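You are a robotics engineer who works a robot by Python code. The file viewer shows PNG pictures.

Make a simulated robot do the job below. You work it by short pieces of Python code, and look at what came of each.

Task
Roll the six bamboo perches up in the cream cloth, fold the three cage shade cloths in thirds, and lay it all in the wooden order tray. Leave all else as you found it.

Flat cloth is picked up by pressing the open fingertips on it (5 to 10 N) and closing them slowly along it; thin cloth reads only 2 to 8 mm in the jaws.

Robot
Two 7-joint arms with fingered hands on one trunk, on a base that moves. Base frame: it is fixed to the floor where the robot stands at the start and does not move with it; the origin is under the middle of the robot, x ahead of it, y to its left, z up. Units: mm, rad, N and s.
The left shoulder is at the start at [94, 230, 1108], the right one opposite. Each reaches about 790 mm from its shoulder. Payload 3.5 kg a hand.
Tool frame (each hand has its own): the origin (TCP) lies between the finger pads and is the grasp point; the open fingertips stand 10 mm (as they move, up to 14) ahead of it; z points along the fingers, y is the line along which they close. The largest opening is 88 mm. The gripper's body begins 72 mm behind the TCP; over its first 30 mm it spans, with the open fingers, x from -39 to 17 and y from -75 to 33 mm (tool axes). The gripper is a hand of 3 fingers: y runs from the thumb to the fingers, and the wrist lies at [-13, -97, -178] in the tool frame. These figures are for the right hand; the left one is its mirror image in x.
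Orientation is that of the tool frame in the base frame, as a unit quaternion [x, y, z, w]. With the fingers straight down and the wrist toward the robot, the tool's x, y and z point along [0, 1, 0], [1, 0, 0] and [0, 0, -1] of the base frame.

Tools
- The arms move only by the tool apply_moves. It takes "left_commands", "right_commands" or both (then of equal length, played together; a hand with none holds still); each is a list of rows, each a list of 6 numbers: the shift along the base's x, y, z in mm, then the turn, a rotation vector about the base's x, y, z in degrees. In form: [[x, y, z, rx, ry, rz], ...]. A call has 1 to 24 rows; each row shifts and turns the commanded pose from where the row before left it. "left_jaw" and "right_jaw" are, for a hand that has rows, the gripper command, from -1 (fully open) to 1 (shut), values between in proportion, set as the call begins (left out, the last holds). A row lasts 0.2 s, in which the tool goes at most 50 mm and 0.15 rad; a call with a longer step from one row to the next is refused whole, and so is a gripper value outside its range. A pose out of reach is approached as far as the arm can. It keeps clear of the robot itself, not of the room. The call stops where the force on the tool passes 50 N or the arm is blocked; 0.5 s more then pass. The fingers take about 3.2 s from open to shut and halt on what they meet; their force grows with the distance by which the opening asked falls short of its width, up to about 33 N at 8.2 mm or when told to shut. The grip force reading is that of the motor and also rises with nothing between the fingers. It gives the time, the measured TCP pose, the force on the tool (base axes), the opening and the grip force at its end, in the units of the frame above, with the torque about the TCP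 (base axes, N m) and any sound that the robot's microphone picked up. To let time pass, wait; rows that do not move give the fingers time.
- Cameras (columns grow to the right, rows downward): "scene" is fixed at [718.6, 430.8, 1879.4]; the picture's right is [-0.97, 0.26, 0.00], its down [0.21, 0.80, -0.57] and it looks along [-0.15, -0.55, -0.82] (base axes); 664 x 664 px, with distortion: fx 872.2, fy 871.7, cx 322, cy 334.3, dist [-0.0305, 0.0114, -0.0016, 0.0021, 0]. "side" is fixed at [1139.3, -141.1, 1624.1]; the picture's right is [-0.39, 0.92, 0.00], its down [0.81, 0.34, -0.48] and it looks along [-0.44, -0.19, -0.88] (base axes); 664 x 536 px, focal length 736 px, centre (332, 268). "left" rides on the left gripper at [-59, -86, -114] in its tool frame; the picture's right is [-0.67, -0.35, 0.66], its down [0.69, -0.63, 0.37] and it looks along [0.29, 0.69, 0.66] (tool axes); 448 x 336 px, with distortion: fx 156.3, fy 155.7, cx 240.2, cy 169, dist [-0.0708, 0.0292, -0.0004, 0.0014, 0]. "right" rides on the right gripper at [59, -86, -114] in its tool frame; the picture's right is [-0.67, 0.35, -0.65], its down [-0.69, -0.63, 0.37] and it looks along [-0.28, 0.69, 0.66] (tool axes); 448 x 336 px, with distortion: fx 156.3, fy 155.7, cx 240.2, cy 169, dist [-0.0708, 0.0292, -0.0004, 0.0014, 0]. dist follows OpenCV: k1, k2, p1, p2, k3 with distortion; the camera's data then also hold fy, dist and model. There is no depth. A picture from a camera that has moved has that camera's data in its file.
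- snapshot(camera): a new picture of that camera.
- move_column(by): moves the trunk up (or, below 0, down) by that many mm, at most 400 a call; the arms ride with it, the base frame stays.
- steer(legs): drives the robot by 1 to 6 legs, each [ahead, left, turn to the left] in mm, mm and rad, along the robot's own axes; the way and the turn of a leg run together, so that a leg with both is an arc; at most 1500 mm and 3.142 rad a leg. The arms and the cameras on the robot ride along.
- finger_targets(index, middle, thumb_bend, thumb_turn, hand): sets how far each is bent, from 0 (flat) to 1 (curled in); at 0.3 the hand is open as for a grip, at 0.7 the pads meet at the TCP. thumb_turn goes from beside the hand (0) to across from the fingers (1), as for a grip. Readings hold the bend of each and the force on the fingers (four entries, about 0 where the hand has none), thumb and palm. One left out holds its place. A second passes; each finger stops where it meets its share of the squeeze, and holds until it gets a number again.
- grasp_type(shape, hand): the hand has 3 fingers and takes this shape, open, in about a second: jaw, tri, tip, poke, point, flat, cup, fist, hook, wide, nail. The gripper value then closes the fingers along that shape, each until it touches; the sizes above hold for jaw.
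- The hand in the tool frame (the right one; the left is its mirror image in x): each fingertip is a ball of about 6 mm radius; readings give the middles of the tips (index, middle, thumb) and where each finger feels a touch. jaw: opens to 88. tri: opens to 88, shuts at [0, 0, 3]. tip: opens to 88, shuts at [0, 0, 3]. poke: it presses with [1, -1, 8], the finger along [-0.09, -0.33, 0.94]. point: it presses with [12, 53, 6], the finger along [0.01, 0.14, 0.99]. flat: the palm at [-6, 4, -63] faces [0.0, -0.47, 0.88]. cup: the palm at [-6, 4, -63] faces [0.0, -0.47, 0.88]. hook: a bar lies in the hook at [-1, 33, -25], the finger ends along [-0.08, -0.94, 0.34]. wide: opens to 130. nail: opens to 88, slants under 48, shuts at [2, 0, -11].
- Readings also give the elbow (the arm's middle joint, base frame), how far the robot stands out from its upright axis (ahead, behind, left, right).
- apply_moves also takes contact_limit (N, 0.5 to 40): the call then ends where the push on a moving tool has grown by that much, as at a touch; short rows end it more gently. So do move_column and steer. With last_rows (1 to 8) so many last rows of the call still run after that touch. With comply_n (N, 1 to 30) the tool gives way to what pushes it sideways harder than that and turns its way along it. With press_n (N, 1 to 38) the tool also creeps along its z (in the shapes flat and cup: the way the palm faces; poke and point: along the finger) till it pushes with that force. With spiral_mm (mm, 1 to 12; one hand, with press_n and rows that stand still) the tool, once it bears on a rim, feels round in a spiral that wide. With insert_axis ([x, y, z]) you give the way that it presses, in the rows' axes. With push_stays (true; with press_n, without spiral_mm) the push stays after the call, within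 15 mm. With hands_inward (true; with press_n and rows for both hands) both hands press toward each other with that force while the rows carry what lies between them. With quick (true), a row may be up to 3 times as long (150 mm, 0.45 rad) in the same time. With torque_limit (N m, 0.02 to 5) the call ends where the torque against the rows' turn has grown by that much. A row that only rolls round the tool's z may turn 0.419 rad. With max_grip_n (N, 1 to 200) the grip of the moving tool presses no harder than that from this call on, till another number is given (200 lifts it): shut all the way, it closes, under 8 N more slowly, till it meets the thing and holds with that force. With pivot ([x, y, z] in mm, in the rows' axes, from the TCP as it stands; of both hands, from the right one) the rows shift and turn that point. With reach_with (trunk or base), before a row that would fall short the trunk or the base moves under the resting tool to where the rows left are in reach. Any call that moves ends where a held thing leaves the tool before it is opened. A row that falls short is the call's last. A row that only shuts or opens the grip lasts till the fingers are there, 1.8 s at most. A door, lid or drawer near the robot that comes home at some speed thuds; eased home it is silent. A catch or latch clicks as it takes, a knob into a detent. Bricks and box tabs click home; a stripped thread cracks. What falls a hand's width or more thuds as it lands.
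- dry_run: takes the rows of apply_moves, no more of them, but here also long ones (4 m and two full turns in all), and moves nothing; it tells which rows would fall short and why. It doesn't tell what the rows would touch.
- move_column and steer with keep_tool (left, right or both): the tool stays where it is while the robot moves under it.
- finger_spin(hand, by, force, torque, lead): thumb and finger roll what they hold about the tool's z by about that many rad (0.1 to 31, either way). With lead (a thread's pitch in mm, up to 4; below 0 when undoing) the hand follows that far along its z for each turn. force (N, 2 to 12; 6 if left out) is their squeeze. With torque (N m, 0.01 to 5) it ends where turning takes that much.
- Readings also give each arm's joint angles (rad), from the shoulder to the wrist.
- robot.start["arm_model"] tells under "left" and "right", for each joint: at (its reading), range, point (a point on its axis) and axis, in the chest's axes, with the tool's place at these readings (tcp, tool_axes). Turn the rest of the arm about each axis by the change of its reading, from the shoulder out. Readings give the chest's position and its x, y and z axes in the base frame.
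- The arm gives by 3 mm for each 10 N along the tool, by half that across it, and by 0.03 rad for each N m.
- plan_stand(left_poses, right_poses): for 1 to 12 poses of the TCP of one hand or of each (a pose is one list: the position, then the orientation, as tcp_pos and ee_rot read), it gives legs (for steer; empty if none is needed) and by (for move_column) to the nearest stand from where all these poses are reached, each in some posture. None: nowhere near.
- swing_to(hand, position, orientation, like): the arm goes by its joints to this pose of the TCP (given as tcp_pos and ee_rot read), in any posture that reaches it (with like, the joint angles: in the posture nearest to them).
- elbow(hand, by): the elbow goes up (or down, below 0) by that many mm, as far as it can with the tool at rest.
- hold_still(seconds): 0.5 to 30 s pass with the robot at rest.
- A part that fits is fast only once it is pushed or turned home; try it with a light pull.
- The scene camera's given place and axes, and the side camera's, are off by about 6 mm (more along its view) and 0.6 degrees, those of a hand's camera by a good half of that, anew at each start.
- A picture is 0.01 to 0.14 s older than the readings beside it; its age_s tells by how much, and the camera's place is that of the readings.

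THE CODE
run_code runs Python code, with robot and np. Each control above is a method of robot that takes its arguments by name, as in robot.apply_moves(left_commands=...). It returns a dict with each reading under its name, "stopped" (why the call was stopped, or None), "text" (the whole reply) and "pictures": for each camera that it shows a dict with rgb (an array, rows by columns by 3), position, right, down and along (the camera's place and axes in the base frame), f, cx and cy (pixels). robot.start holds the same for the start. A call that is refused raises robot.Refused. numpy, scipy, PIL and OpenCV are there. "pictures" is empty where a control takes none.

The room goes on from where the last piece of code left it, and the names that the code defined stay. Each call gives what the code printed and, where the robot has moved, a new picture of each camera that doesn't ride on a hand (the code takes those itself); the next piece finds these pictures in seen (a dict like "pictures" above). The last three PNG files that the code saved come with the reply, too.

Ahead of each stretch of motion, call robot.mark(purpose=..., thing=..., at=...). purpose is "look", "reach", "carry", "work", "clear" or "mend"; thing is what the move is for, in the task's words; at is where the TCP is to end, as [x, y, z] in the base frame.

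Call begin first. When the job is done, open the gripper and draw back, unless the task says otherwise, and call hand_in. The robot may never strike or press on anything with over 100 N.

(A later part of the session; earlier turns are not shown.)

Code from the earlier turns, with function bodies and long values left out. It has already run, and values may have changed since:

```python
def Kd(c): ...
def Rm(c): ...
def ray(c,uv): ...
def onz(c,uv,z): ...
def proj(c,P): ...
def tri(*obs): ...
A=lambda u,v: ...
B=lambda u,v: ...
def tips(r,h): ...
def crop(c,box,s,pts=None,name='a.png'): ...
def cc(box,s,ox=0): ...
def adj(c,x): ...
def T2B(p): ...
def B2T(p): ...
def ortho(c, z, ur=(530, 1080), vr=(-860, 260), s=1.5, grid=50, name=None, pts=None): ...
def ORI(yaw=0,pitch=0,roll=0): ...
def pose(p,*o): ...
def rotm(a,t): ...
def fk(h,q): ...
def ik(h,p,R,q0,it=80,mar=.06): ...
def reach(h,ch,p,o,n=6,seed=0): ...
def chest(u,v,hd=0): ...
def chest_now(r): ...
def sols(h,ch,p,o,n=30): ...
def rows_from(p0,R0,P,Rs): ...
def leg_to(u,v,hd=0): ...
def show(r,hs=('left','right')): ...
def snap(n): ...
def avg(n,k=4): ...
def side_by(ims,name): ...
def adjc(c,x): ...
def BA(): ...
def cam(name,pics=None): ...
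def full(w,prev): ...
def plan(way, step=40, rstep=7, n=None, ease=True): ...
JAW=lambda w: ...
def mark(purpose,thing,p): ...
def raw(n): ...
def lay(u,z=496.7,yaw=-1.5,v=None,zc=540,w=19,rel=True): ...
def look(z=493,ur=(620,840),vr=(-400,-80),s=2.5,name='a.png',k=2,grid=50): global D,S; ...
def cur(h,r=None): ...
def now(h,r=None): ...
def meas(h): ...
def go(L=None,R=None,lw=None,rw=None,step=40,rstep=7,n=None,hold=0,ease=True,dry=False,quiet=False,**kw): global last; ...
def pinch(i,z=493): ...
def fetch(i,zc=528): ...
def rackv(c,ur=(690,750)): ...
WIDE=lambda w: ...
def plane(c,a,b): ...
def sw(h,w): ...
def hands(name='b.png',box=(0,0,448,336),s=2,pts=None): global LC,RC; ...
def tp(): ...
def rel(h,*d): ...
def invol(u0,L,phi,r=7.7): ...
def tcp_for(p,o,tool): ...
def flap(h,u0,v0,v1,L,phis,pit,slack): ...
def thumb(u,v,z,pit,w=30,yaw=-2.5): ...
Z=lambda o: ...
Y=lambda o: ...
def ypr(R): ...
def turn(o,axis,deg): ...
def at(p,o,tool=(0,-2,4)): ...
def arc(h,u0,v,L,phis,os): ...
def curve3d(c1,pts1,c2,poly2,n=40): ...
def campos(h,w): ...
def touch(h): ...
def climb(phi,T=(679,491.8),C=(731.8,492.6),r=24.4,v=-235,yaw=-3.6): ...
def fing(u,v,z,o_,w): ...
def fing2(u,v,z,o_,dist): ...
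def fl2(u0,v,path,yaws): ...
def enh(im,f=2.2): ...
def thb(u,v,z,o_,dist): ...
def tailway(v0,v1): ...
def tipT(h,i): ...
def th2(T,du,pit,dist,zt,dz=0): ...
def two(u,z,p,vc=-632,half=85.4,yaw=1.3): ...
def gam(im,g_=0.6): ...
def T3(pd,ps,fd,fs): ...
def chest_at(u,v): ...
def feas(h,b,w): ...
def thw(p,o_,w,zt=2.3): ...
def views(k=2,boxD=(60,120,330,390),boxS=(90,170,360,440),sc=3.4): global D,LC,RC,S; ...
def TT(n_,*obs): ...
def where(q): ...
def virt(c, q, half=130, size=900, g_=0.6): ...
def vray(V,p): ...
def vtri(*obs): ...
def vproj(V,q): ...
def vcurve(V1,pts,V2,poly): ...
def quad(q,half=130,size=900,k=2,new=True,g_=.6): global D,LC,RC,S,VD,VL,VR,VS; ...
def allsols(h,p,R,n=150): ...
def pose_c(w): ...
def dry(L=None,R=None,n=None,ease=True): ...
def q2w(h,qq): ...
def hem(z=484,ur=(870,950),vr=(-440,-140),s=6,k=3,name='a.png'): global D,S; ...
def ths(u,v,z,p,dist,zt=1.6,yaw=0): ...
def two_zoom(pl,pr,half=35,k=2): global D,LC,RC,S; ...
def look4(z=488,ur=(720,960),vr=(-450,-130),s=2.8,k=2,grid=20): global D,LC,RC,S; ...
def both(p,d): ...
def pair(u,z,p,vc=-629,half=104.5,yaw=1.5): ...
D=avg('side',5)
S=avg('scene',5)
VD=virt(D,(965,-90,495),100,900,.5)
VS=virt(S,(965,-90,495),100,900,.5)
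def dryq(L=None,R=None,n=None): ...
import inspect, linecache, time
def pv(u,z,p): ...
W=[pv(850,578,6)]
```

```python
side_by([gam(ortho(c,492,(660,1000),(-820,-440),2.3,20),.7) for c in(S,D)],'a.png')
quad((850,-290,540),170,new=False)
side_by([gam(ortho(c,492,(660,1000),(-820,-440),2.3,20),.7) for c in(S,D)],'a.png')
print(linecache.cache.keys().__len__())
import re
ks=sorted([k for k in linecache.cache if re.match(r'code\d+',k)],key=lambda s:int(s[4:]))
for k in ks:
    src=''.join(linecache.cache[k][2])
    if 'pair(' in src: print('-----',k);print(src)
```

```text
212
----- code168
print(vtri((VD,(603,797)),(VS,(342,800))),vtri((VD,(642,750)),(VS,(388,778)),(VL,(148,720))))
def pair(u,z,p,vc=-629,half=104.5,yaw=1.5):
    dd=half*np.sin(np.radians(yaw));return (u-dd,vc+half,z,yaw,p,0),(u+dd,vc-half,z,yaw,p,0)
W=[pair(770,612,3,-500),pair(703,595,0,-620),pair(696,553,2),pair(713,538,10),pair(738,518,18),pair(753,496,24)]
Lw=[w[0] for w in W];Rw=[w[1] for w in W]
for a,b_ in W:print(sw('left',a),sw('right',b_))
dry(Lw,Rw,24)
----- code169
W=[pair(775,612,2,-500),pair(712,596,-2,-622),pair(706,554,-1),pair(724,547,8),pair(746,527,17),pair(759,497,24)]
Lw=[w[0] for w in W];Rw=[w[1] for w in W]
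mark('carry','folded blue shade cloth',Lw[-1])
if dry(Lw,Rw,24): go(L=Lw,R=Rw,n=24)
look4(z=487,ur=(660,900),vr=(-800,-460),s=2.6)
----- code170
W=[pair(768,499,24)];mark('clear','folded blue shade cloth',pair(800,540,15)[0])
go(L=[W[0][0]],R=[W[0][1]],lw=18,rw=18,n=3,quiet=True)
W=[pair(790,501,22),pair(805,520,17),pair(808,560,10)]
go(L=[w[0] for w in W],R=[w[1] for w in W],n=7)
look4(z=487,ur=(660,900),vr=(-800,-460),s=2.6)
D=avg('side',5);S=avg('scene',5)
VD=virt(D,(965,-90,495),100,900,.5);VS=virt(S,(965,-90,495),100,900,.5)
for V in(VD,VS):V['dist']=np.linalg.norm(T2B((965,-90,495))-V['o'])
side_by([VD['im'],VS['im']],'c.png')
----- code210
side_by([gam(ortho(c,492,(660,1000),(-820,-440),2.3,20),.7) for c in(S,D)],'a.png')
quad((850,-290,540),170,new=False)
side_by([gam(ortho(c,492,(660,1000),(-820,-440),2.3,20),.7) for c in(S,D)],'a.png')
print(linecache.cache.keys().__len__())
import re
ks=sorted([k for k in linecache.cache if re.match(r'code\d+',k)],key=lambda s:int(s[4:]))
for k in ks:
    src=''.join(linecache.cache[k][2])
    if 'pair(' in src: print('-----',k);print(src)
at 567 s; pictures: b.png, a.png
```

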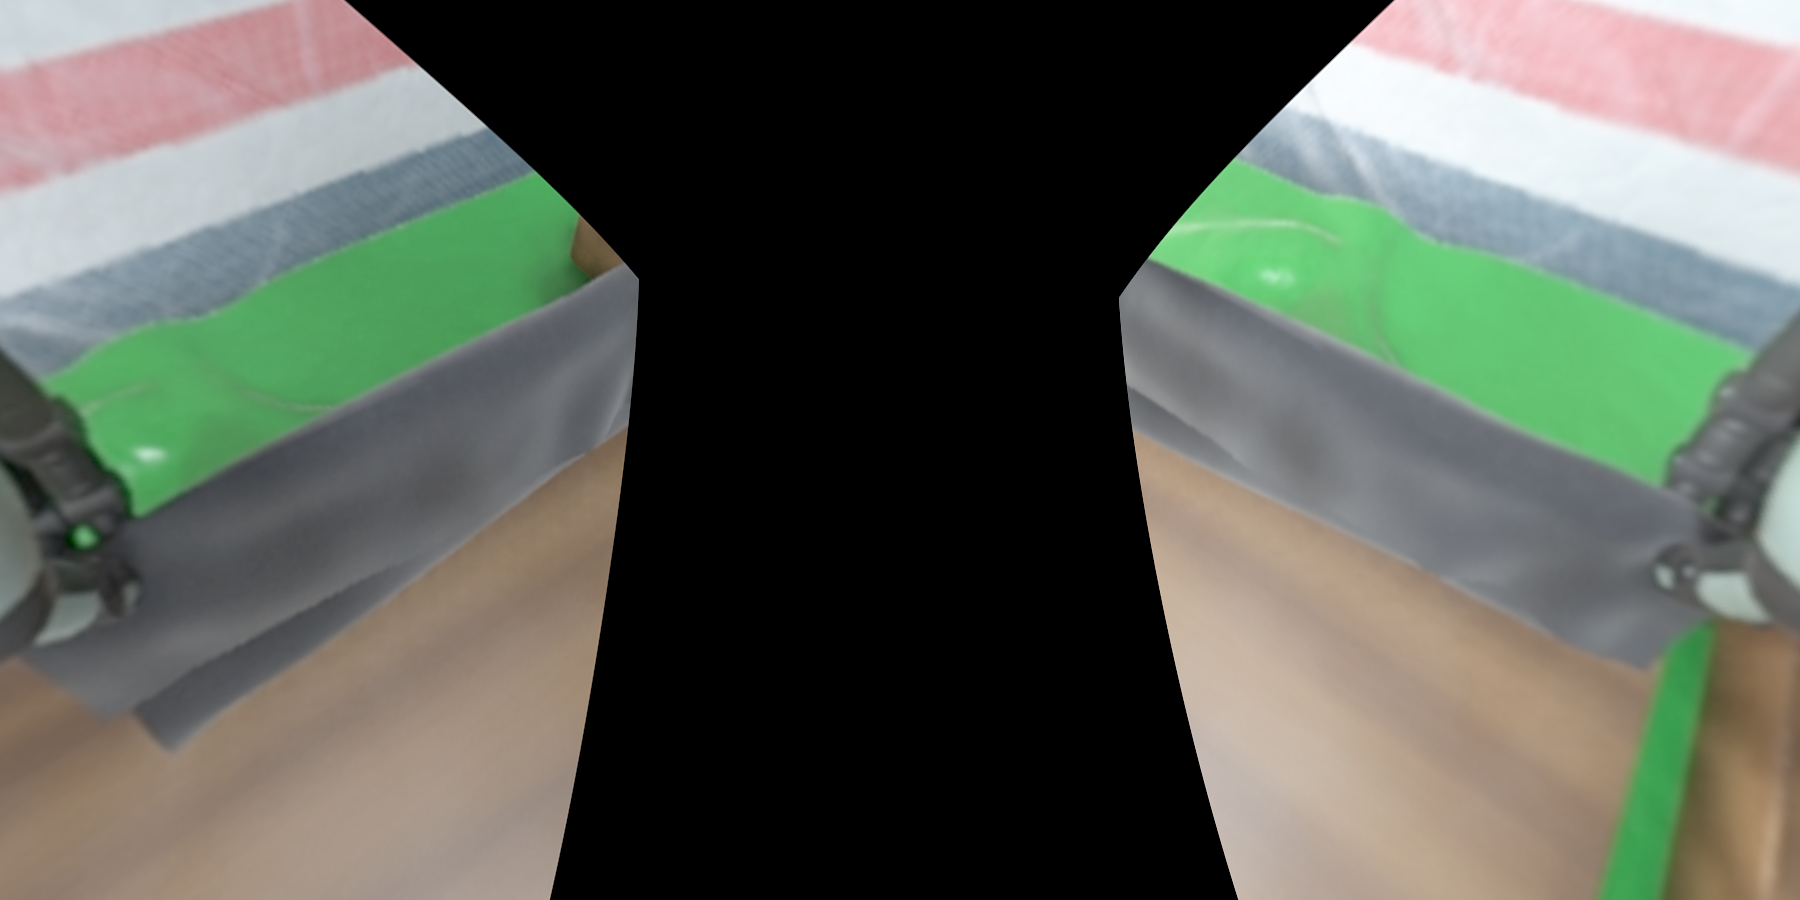

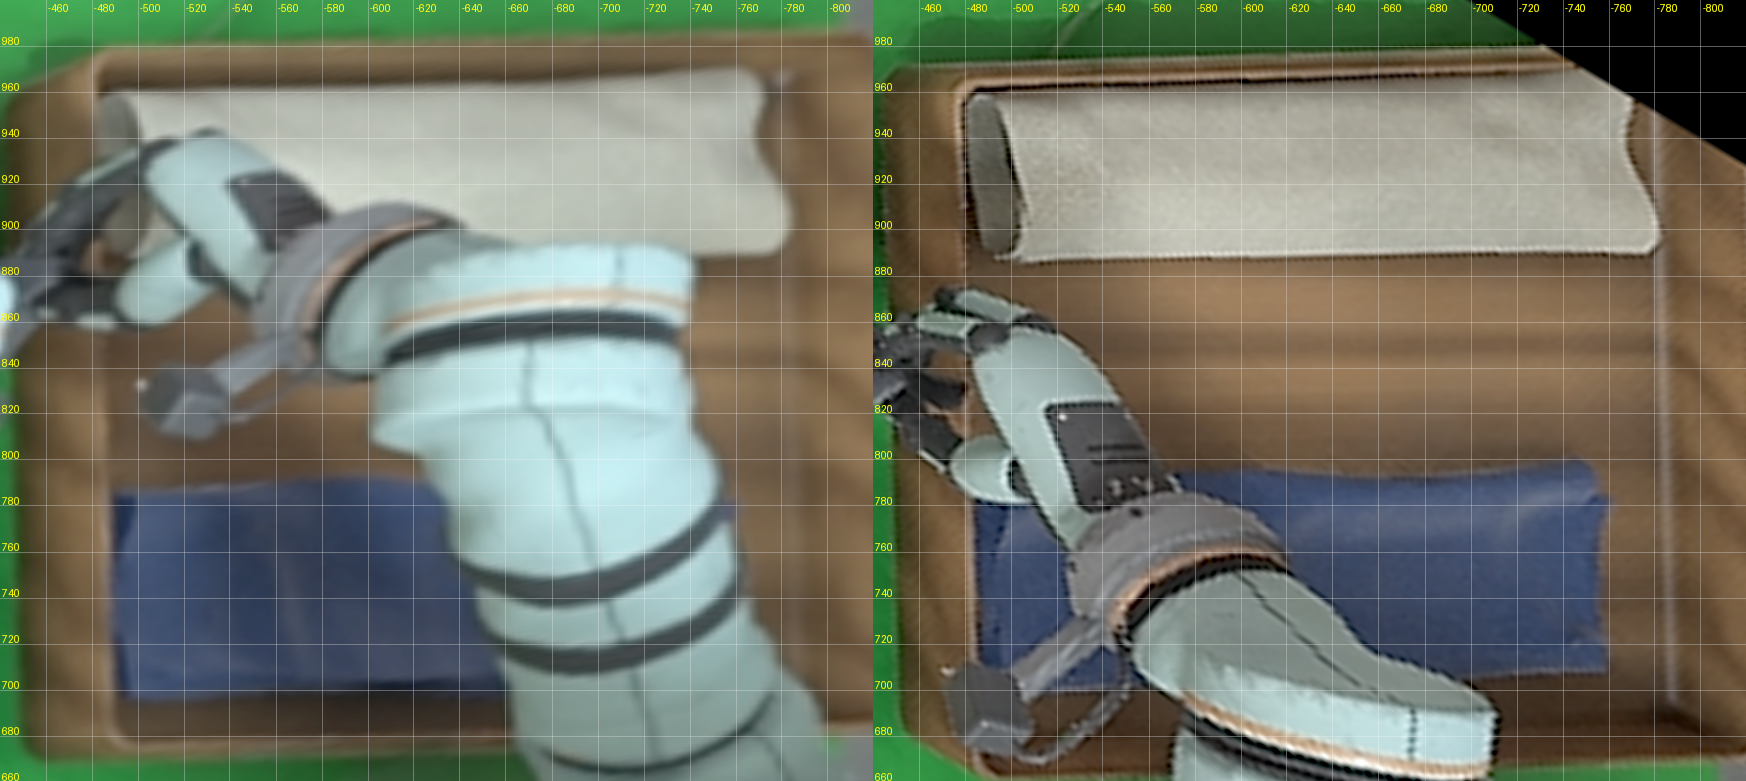

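```python
quad((845,-165,530),70,new=False)
print('fold',vtri((VD,(630,465)),(VS,(595,612)),(VL,(298,588))),'bend',vtri((VD,(565,510)),(VS,(485,575))))
W=[pair(838,608,5,-330,yaw=.7),pair(826,614,4,-500),pair(818,600,4,-618),pair(816,562,4,-626)]
Lw=[w[0] for w in W];Rw=[w[1] for w in W]
for a,b_ in W:print(sw('left',a),sw('right',b_))
mark('carry','folded grey shade cloth',pair(851,497,16)[0])
if dry(Lw,Rw,22):
    go(L=Lw,R=Rw,n=22)
    look4(z=487,ur=(740,940),vr=(-800,-460),s=2.6)
```

```text
fold (array([ 817. , -158.4,  510.3]), [0.6, 0.5, 0.3]) bend (array([ 832.5, -150.1,  523.4]), [0.3, 0.3])
(array([ 755., -213.,  794.]), 363) (array([ 758., -448.,  794.]), 401)
(array([ 739., -385.,  798.]), 416) (array([ 745., -620.,  798.]), 352)
(array([ 731., -503.,  784.]), 492) (array([ 737., -738.,  784.]), 370)
(array([ 729., -511.,  746.]), 507) (array([ 735., -746.,  746.]), 384)
22 ['every row is in reach']
L T [ 813.63 -520.5   561.6 ] ypr [ 1.58  4.1  -0.14] F [ 0.09 -0.94 -0.9 ] w 8.1 g 9.0 ff [0.0, 0.0, 0.0, 0.0, 0.0, 0.0]
R T [ 819.98 -729.1   560.9 ] ypr [ 1.49  3.62 -0.05] F [-3.37 -3.77 -0.3 ] w 10.6 g 8.6 ff [0.1, 0.1, 0.0, 0.0, 0.0, 0.0]
t 572.3
at 573 s; pictures: scene, side, a.png, b.png
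```

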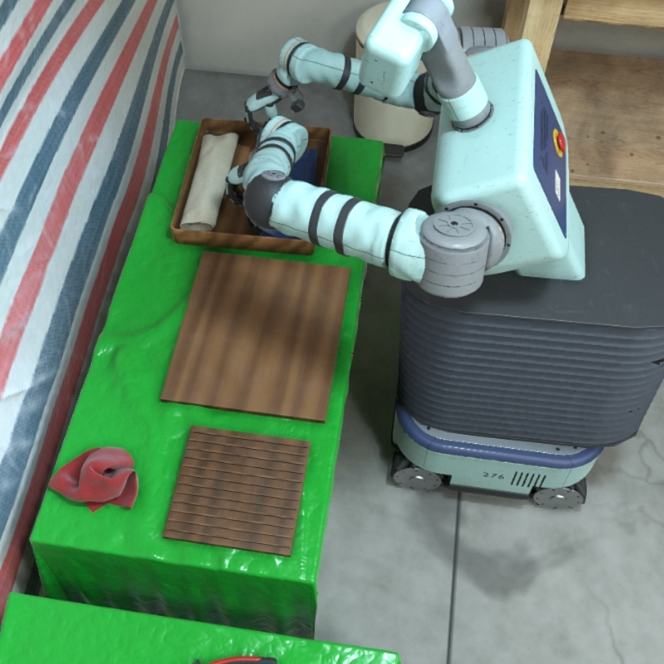

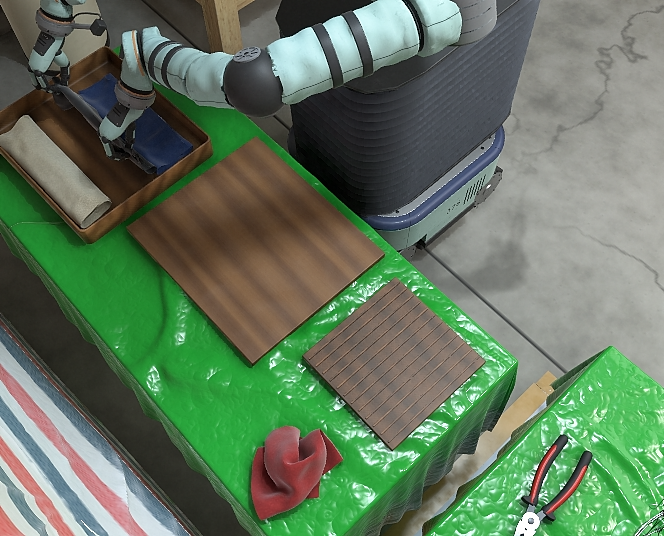

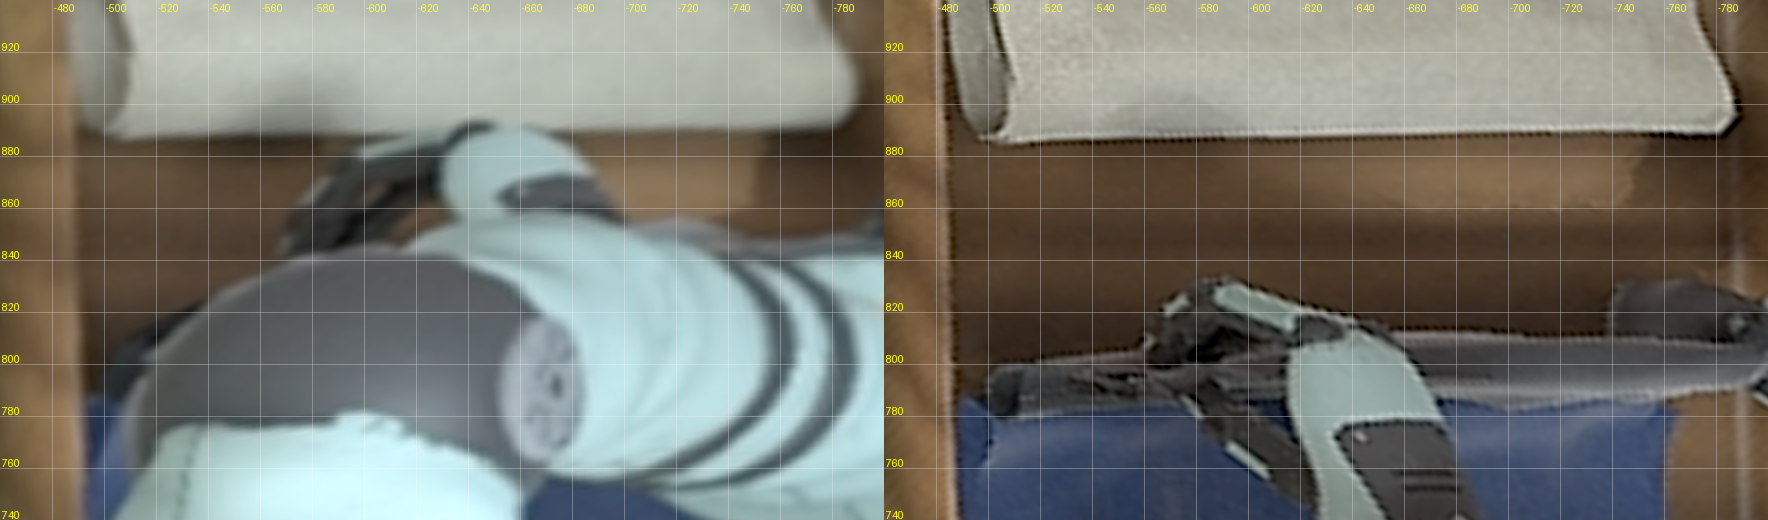

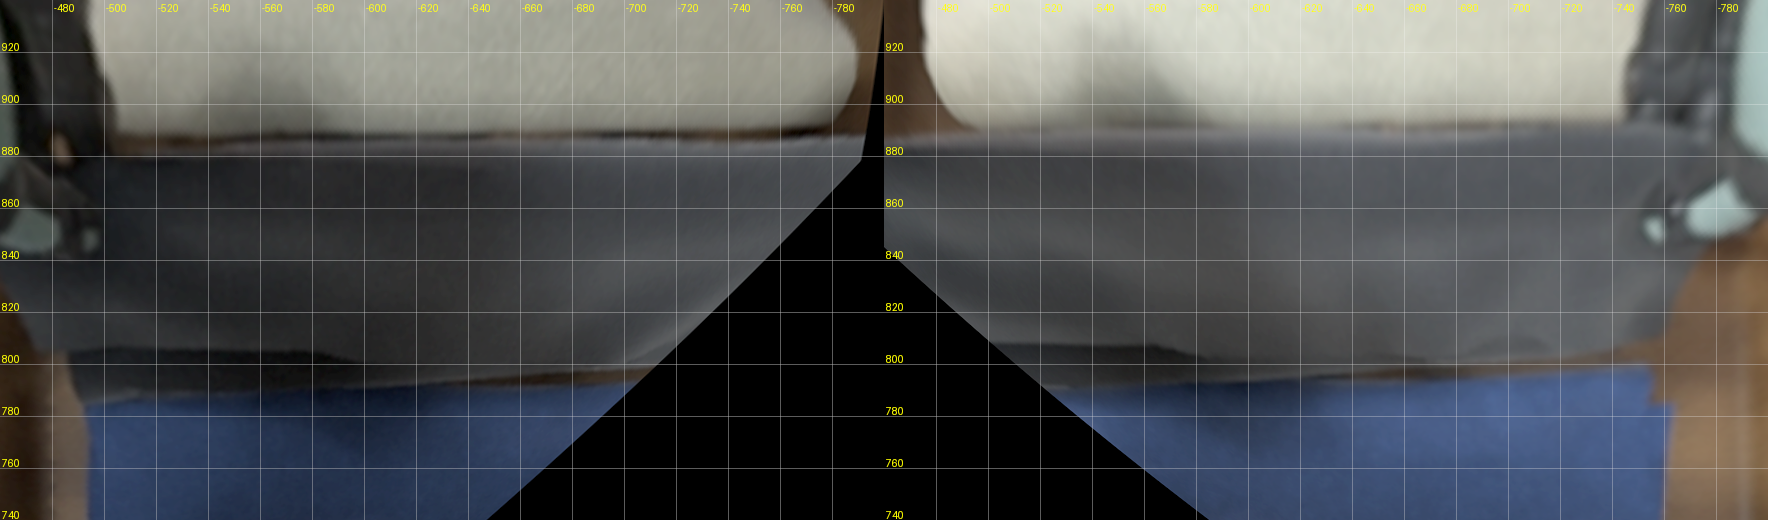

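```python
Lw=[(819,-521.5,553,1,5,0),(830,-521.5,543,.5,9,0),(846,-521.5,522,0,13,0),(855,-521.5,498,0,15,0)]
Rw=[(819,-730.5,547,1,5,0),(828,-730.5,534,.5,9,0),(845,-730.5,516,0,13,0),(854,-730.5,498,0,15,0)]
if dry(Lw,Rw,10):
    go(L=Lw,R=Rw,n=10)
    look4(z=490,ur=(740,940),vr=(-800,-460),s=2.6)
    two_zoom((860,-521,500),(860,-730,500),70)
```

```text
10 ['every row is in reach']
L T [ 854.85 -520.93  498.3 ] ypr [ 0.18 14.82  0.25] F [ 0.19 -0.68 -0.6 ] w 8.1 g 8.9 ff [0.0, 0.1, 0.1, 0.0, 0.0, 0.0]
R T [ 856.11 -729.14  497.8 ] ypr [ 0.27 14.56  0.23] F [-2.28 -2.52  0.3 ] w 8.1 g 8.9 ff [0.1, 0.1, 0.0, 0.0, 0.0, 0.0]
t 575.5
at 576 s; pictures: scene, side, a.png, b.png
```

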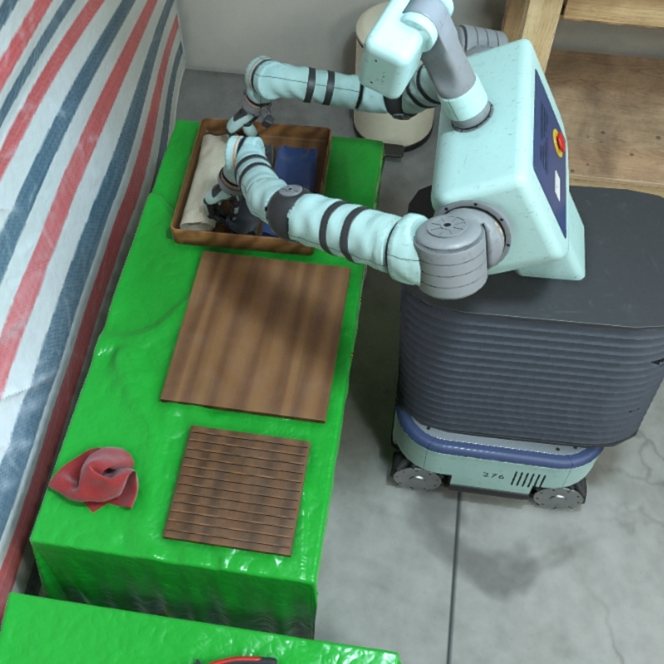

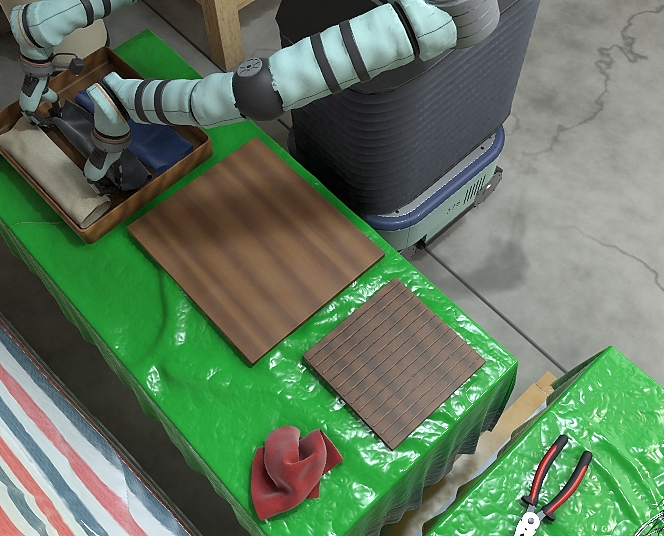

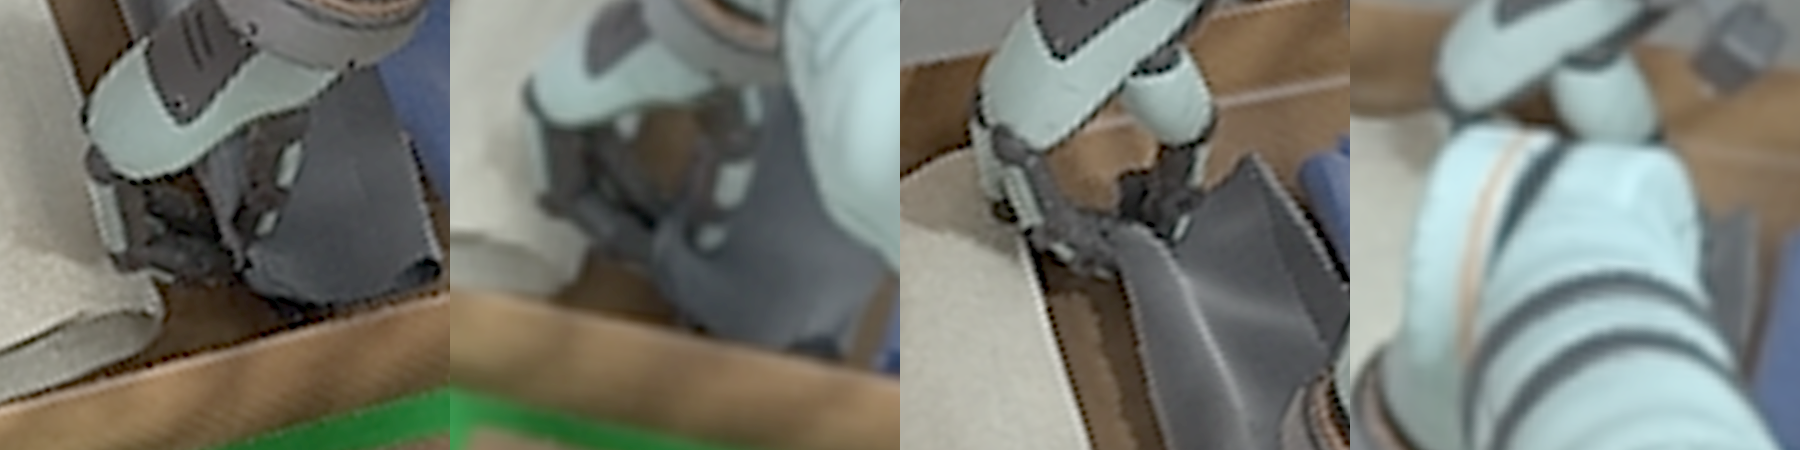

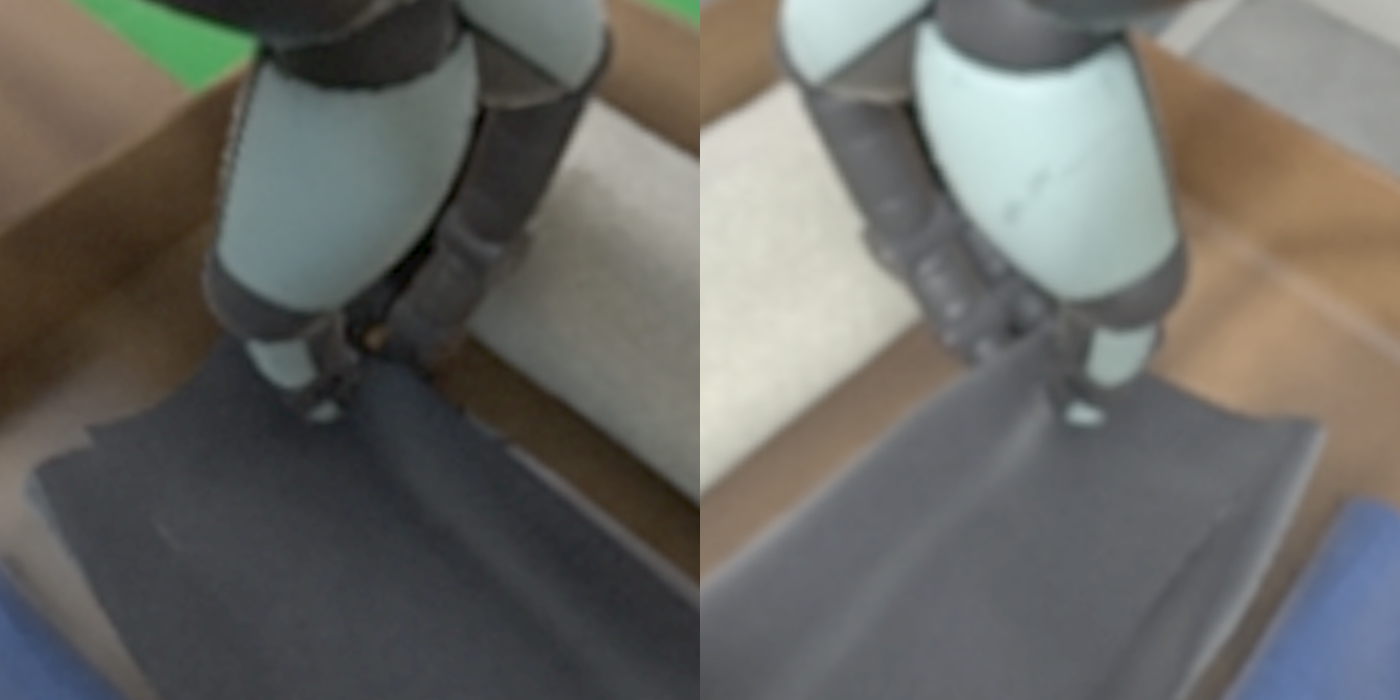

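```python
look4(z=492,ur=(740,940),vr=(-800,-460),s=2.6)
print(tipT('left',0),tipT('left',2),tipT('right',0),tipT('right',2))
```

```text
[ 861.67 -526.2   493.89] [ 851.38 -521.84  499.63] [ 863.98 -725.19  492.36] [ 847.37 -729.18  499.14]
at 576 s; pictures: a.png, b.png
```

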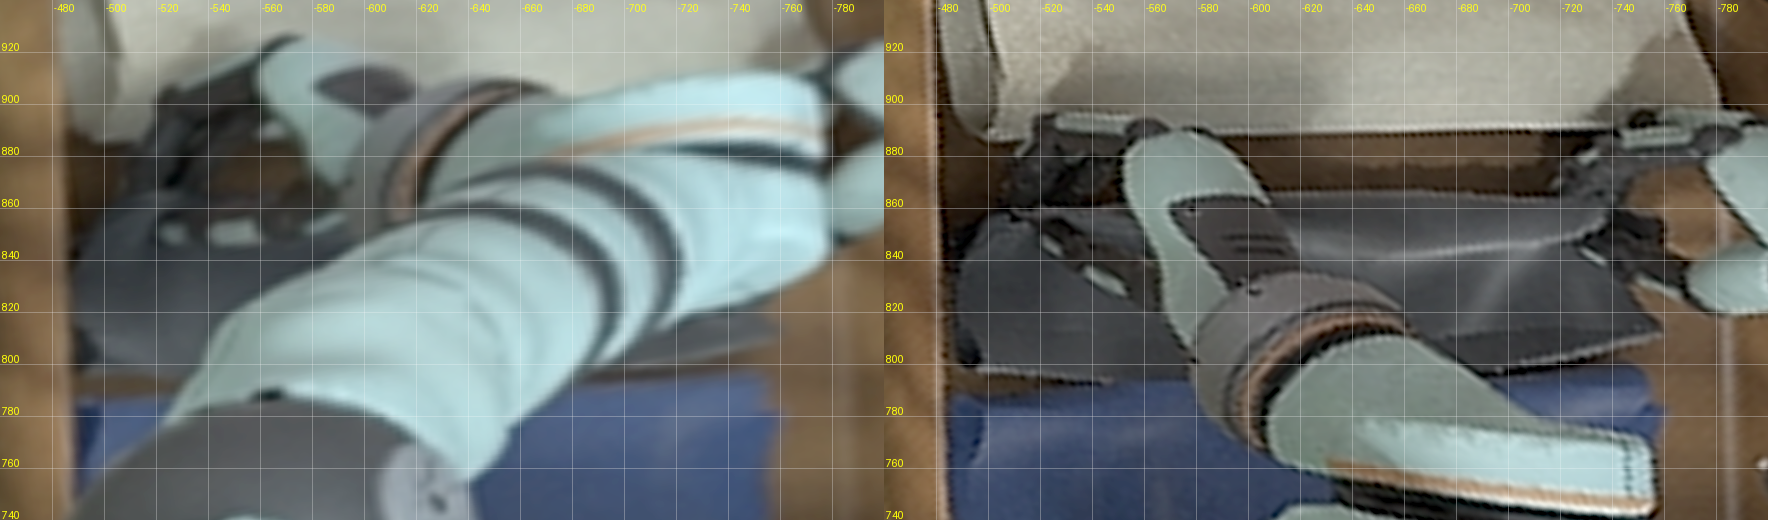

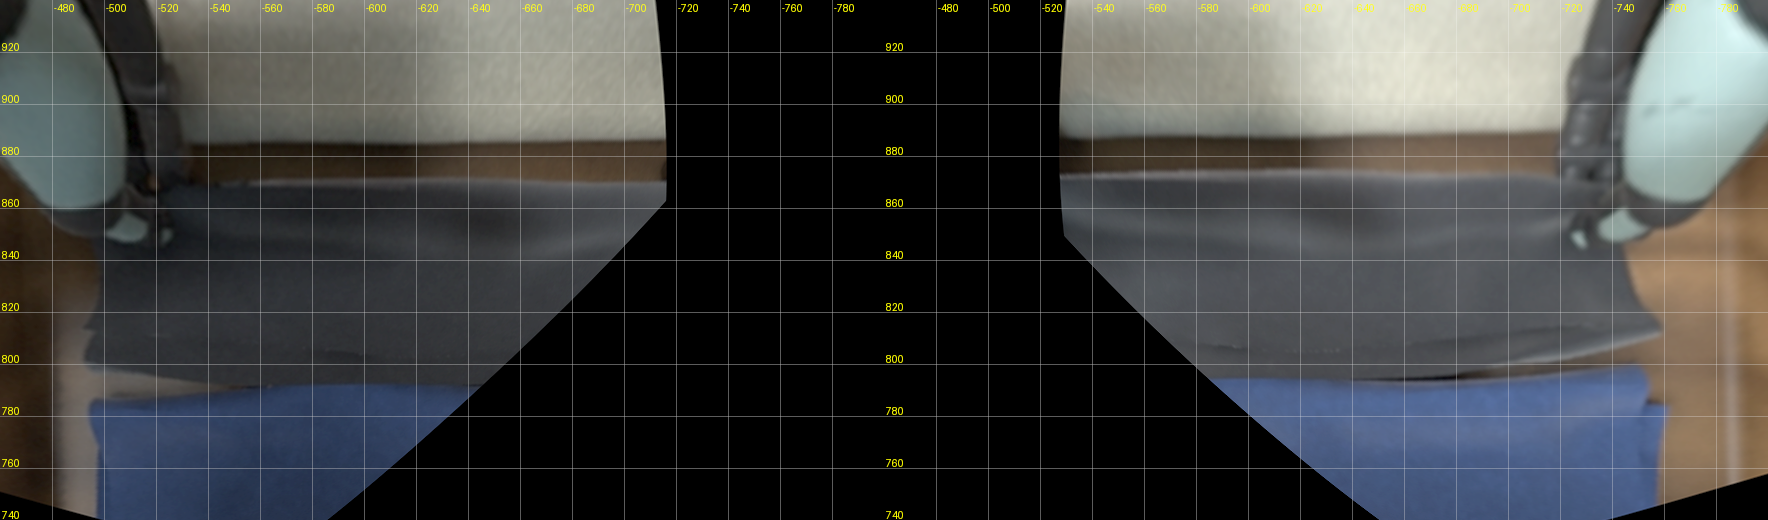

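```python
def pg(u,z,p): return (u,-521.5,z,0,p,0),(u-1,-730.5,z,0,p,0)
mark('clear','folded grey shade cloth',pg(884,580,2)[0])
W=[pg(860,501,14)]
go(L=[W[0][0]],R=[W[0][1]],lw=18,rw=18,n=3,quiet=True)
W=[pg(870,510,10),pg(882,521,6),pg(889,543,4),pg(884,582,2)]
go(L=[w[0] for w in W],R=[w[1] for w in W],n=8)
look4(z=490,ur=(740,940),vr=(-800,-460),s=2.6)
```

```text
L T [ 884.21 -521.2   582.7 ] ypr [0.09 2.32 0.01] F [-0.1   0.72 -0.6 ] w 17.1 g 0.0 ff [0.0, 0.1, 0.0, 0.0, 0.0, 0.0]
R T [ 884.99 -729.29  580.6 ] ypr [0.35 1.81 0.37] F [-2.17 -2.04  0.2 ] w 19.9 g 0.0 ff [0.1, 0.1, 0.0, 0.1, 0.1, 0.0]
t 578.9
at 579 s; pictures: scene, side, a.png, b.png
```

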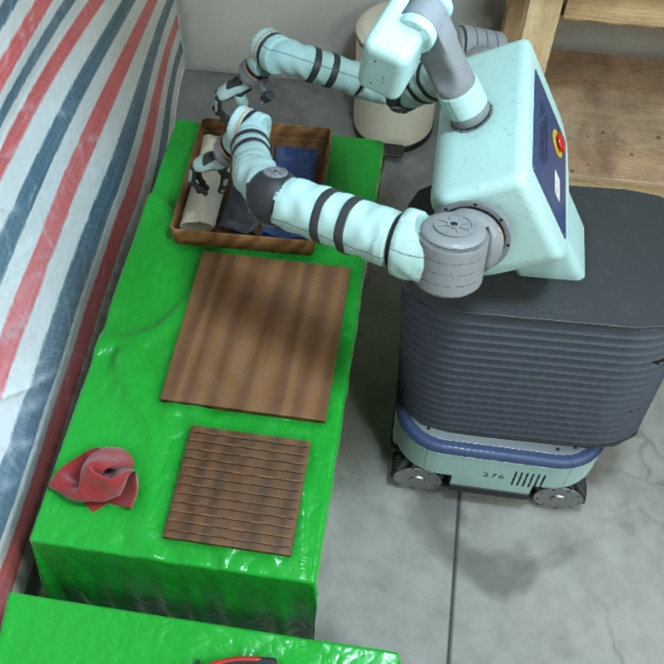

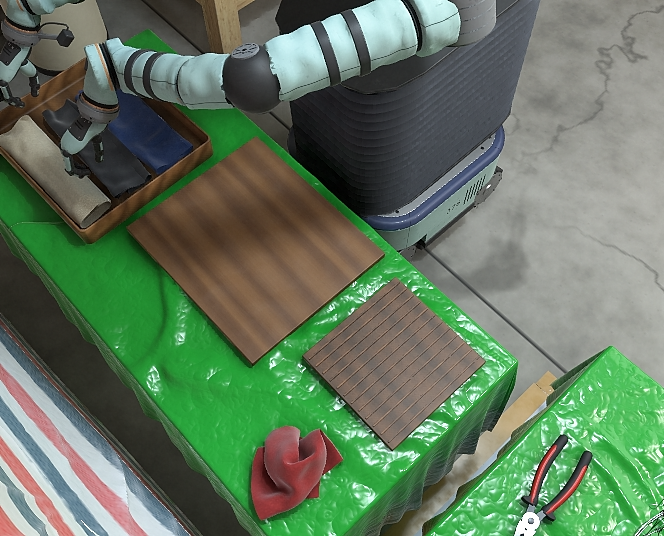

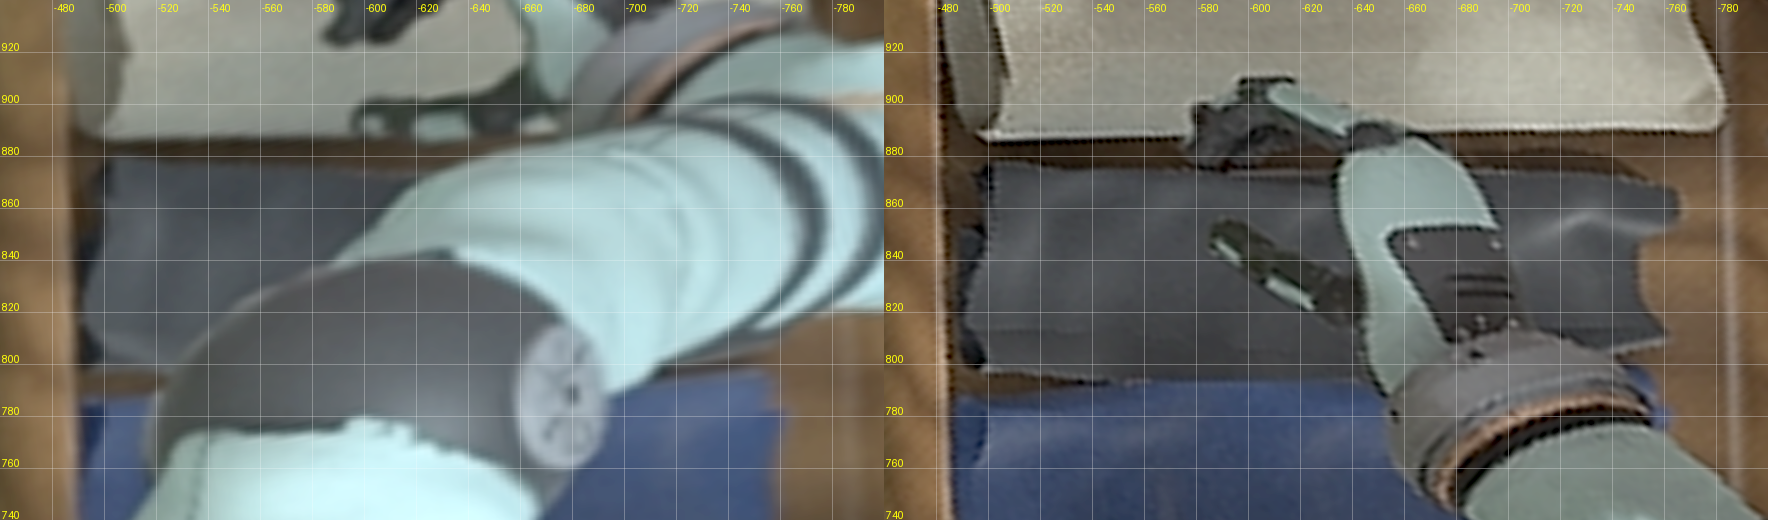

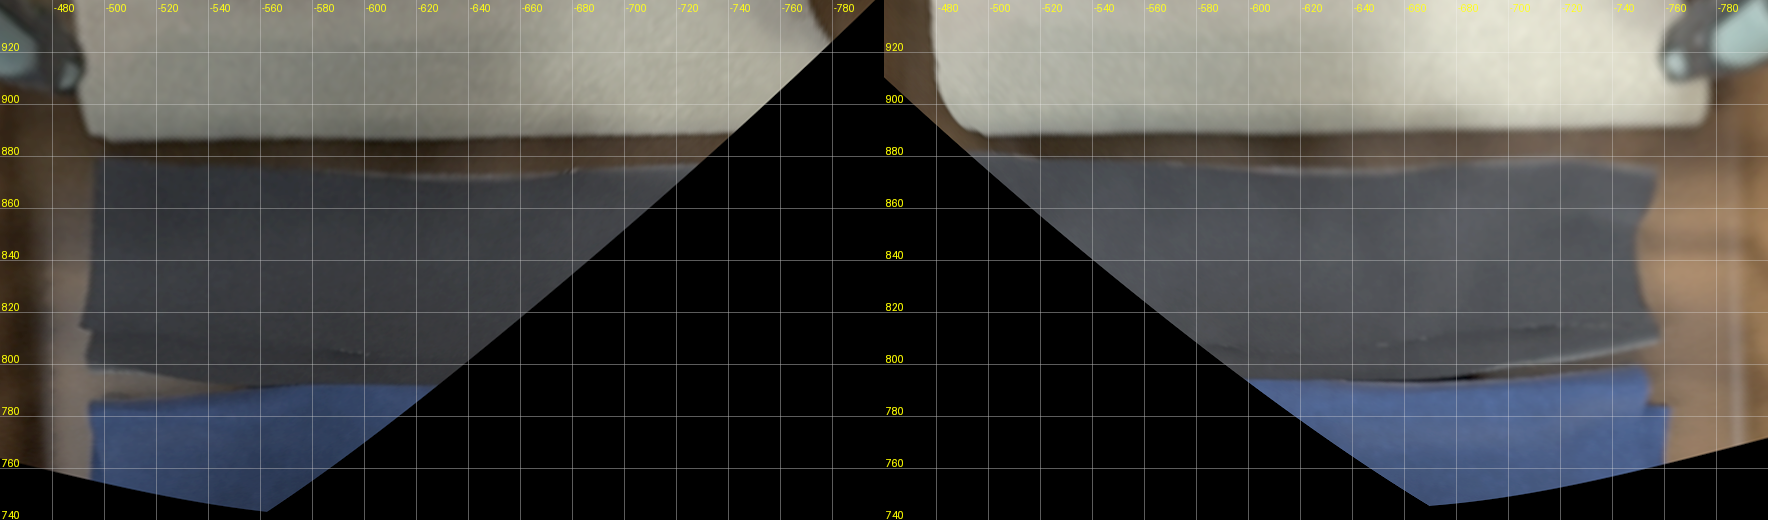

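```python
quad((850,-730,497),70,k=4)
```

```text
at 579 s; pictures: a.png, b.png
```

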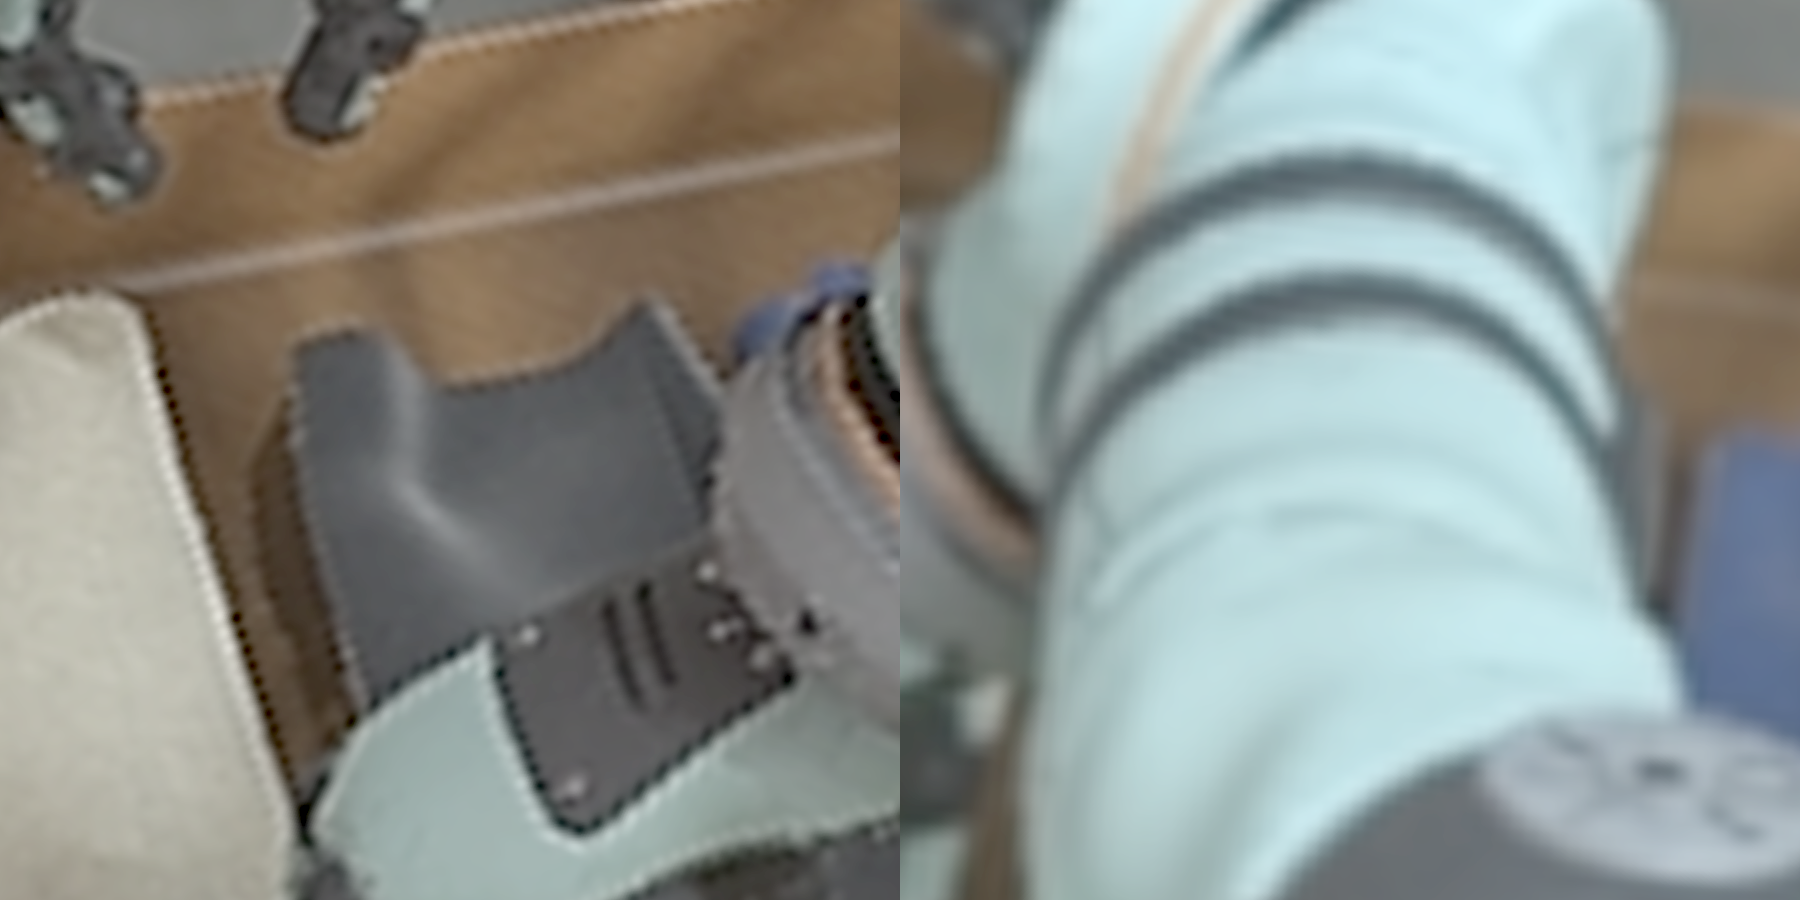

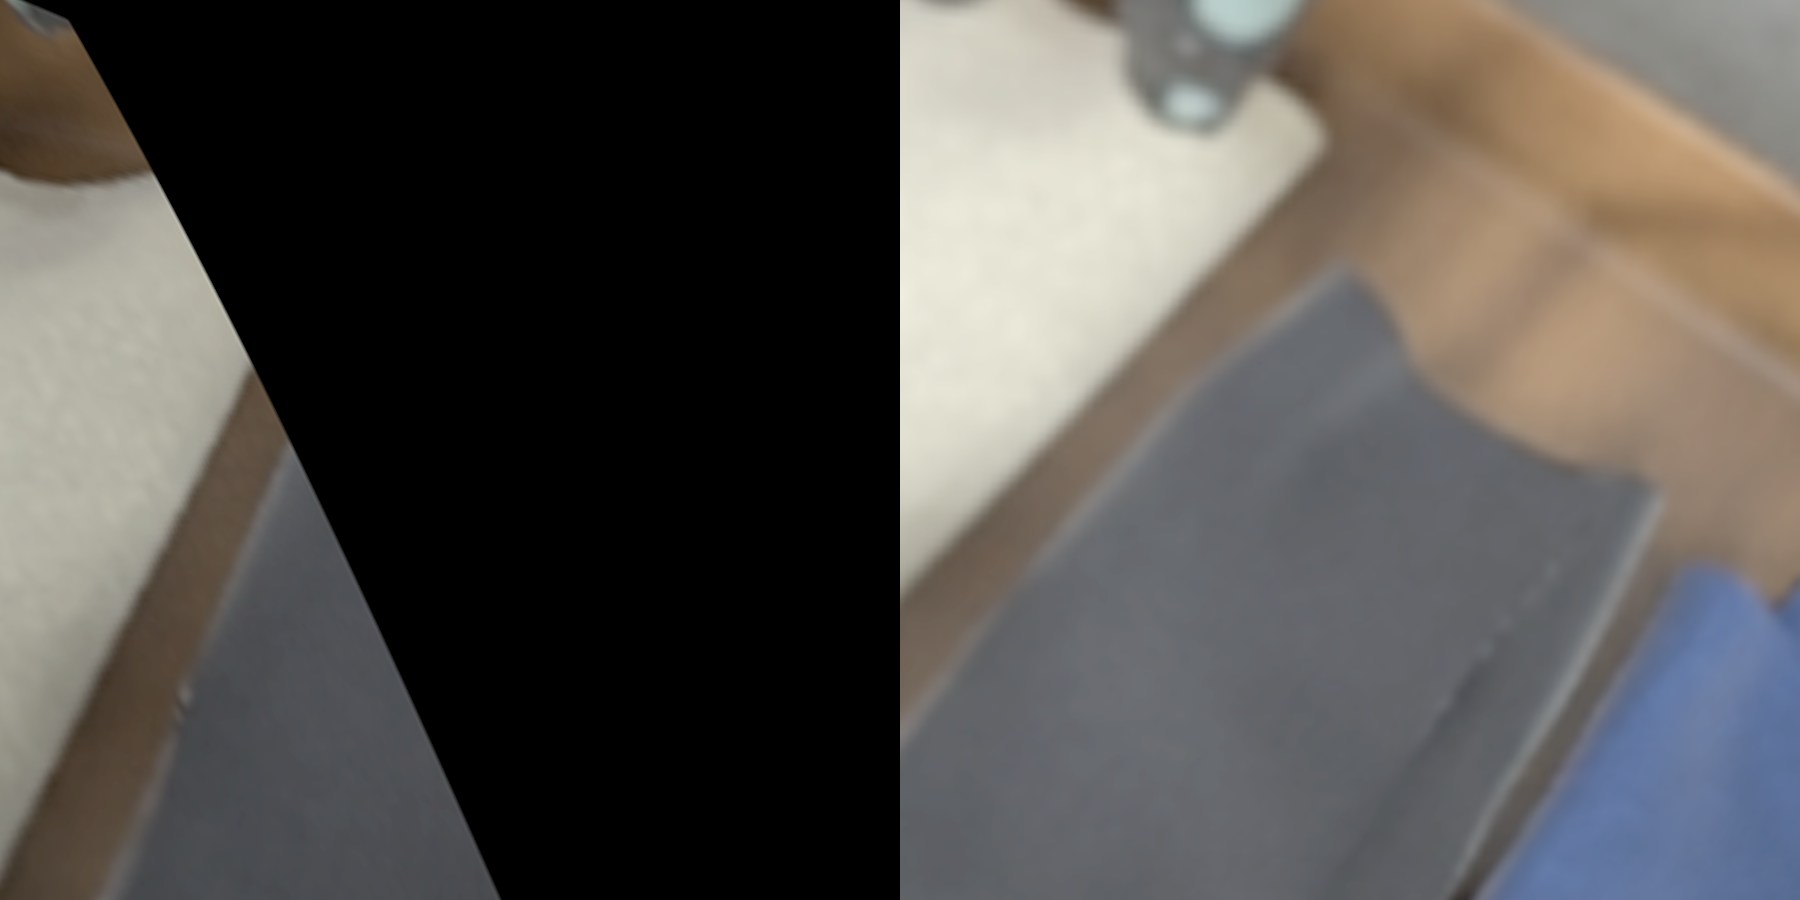

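```python
print('far corner',vtri((VD,(295,345)),(VR,(440,265))))
print('ridge',vtri((VD,(375,328)),(VR,(495,320))))
print('valley',vtri((VD,(460,388)),(VR,(560,410))))
print('near corner',vtri((VD,(645,297)),(VR,(760,490))))
print('far edge', vcurve(VD,[(298,440),(330,600),(360,710)],VR,[(440,265),(290,385),(120,590),(0,730)]))
print('blue corner',vtri((VD,(740,325)),(VR,(785,565))))
```

```text
far corner (array([ 869.7, -751.2,  503.8]), [0.1, 0.1])
ridge (array([ 856.8, -748.9,  506.2]), [0.9, 0.9])
valley (array([ 843.2, -749.7,  489.1]), [0.6, 0.6])
near corner (array([ 810.4, -757.6,  493.8]), [1.3, 1.3])
far edge [[ 873.3 -734.1  500.7    0.9]
 [ 875.3 -703.1  497.1    1.3]
 [ 875.2 -683.4  493.     0.9]]
blue corner (array([ 798.9, -748.9,  494.2]), [0.4, 0.4])
at 579 s; pictures: none, as the robot has not moved
```

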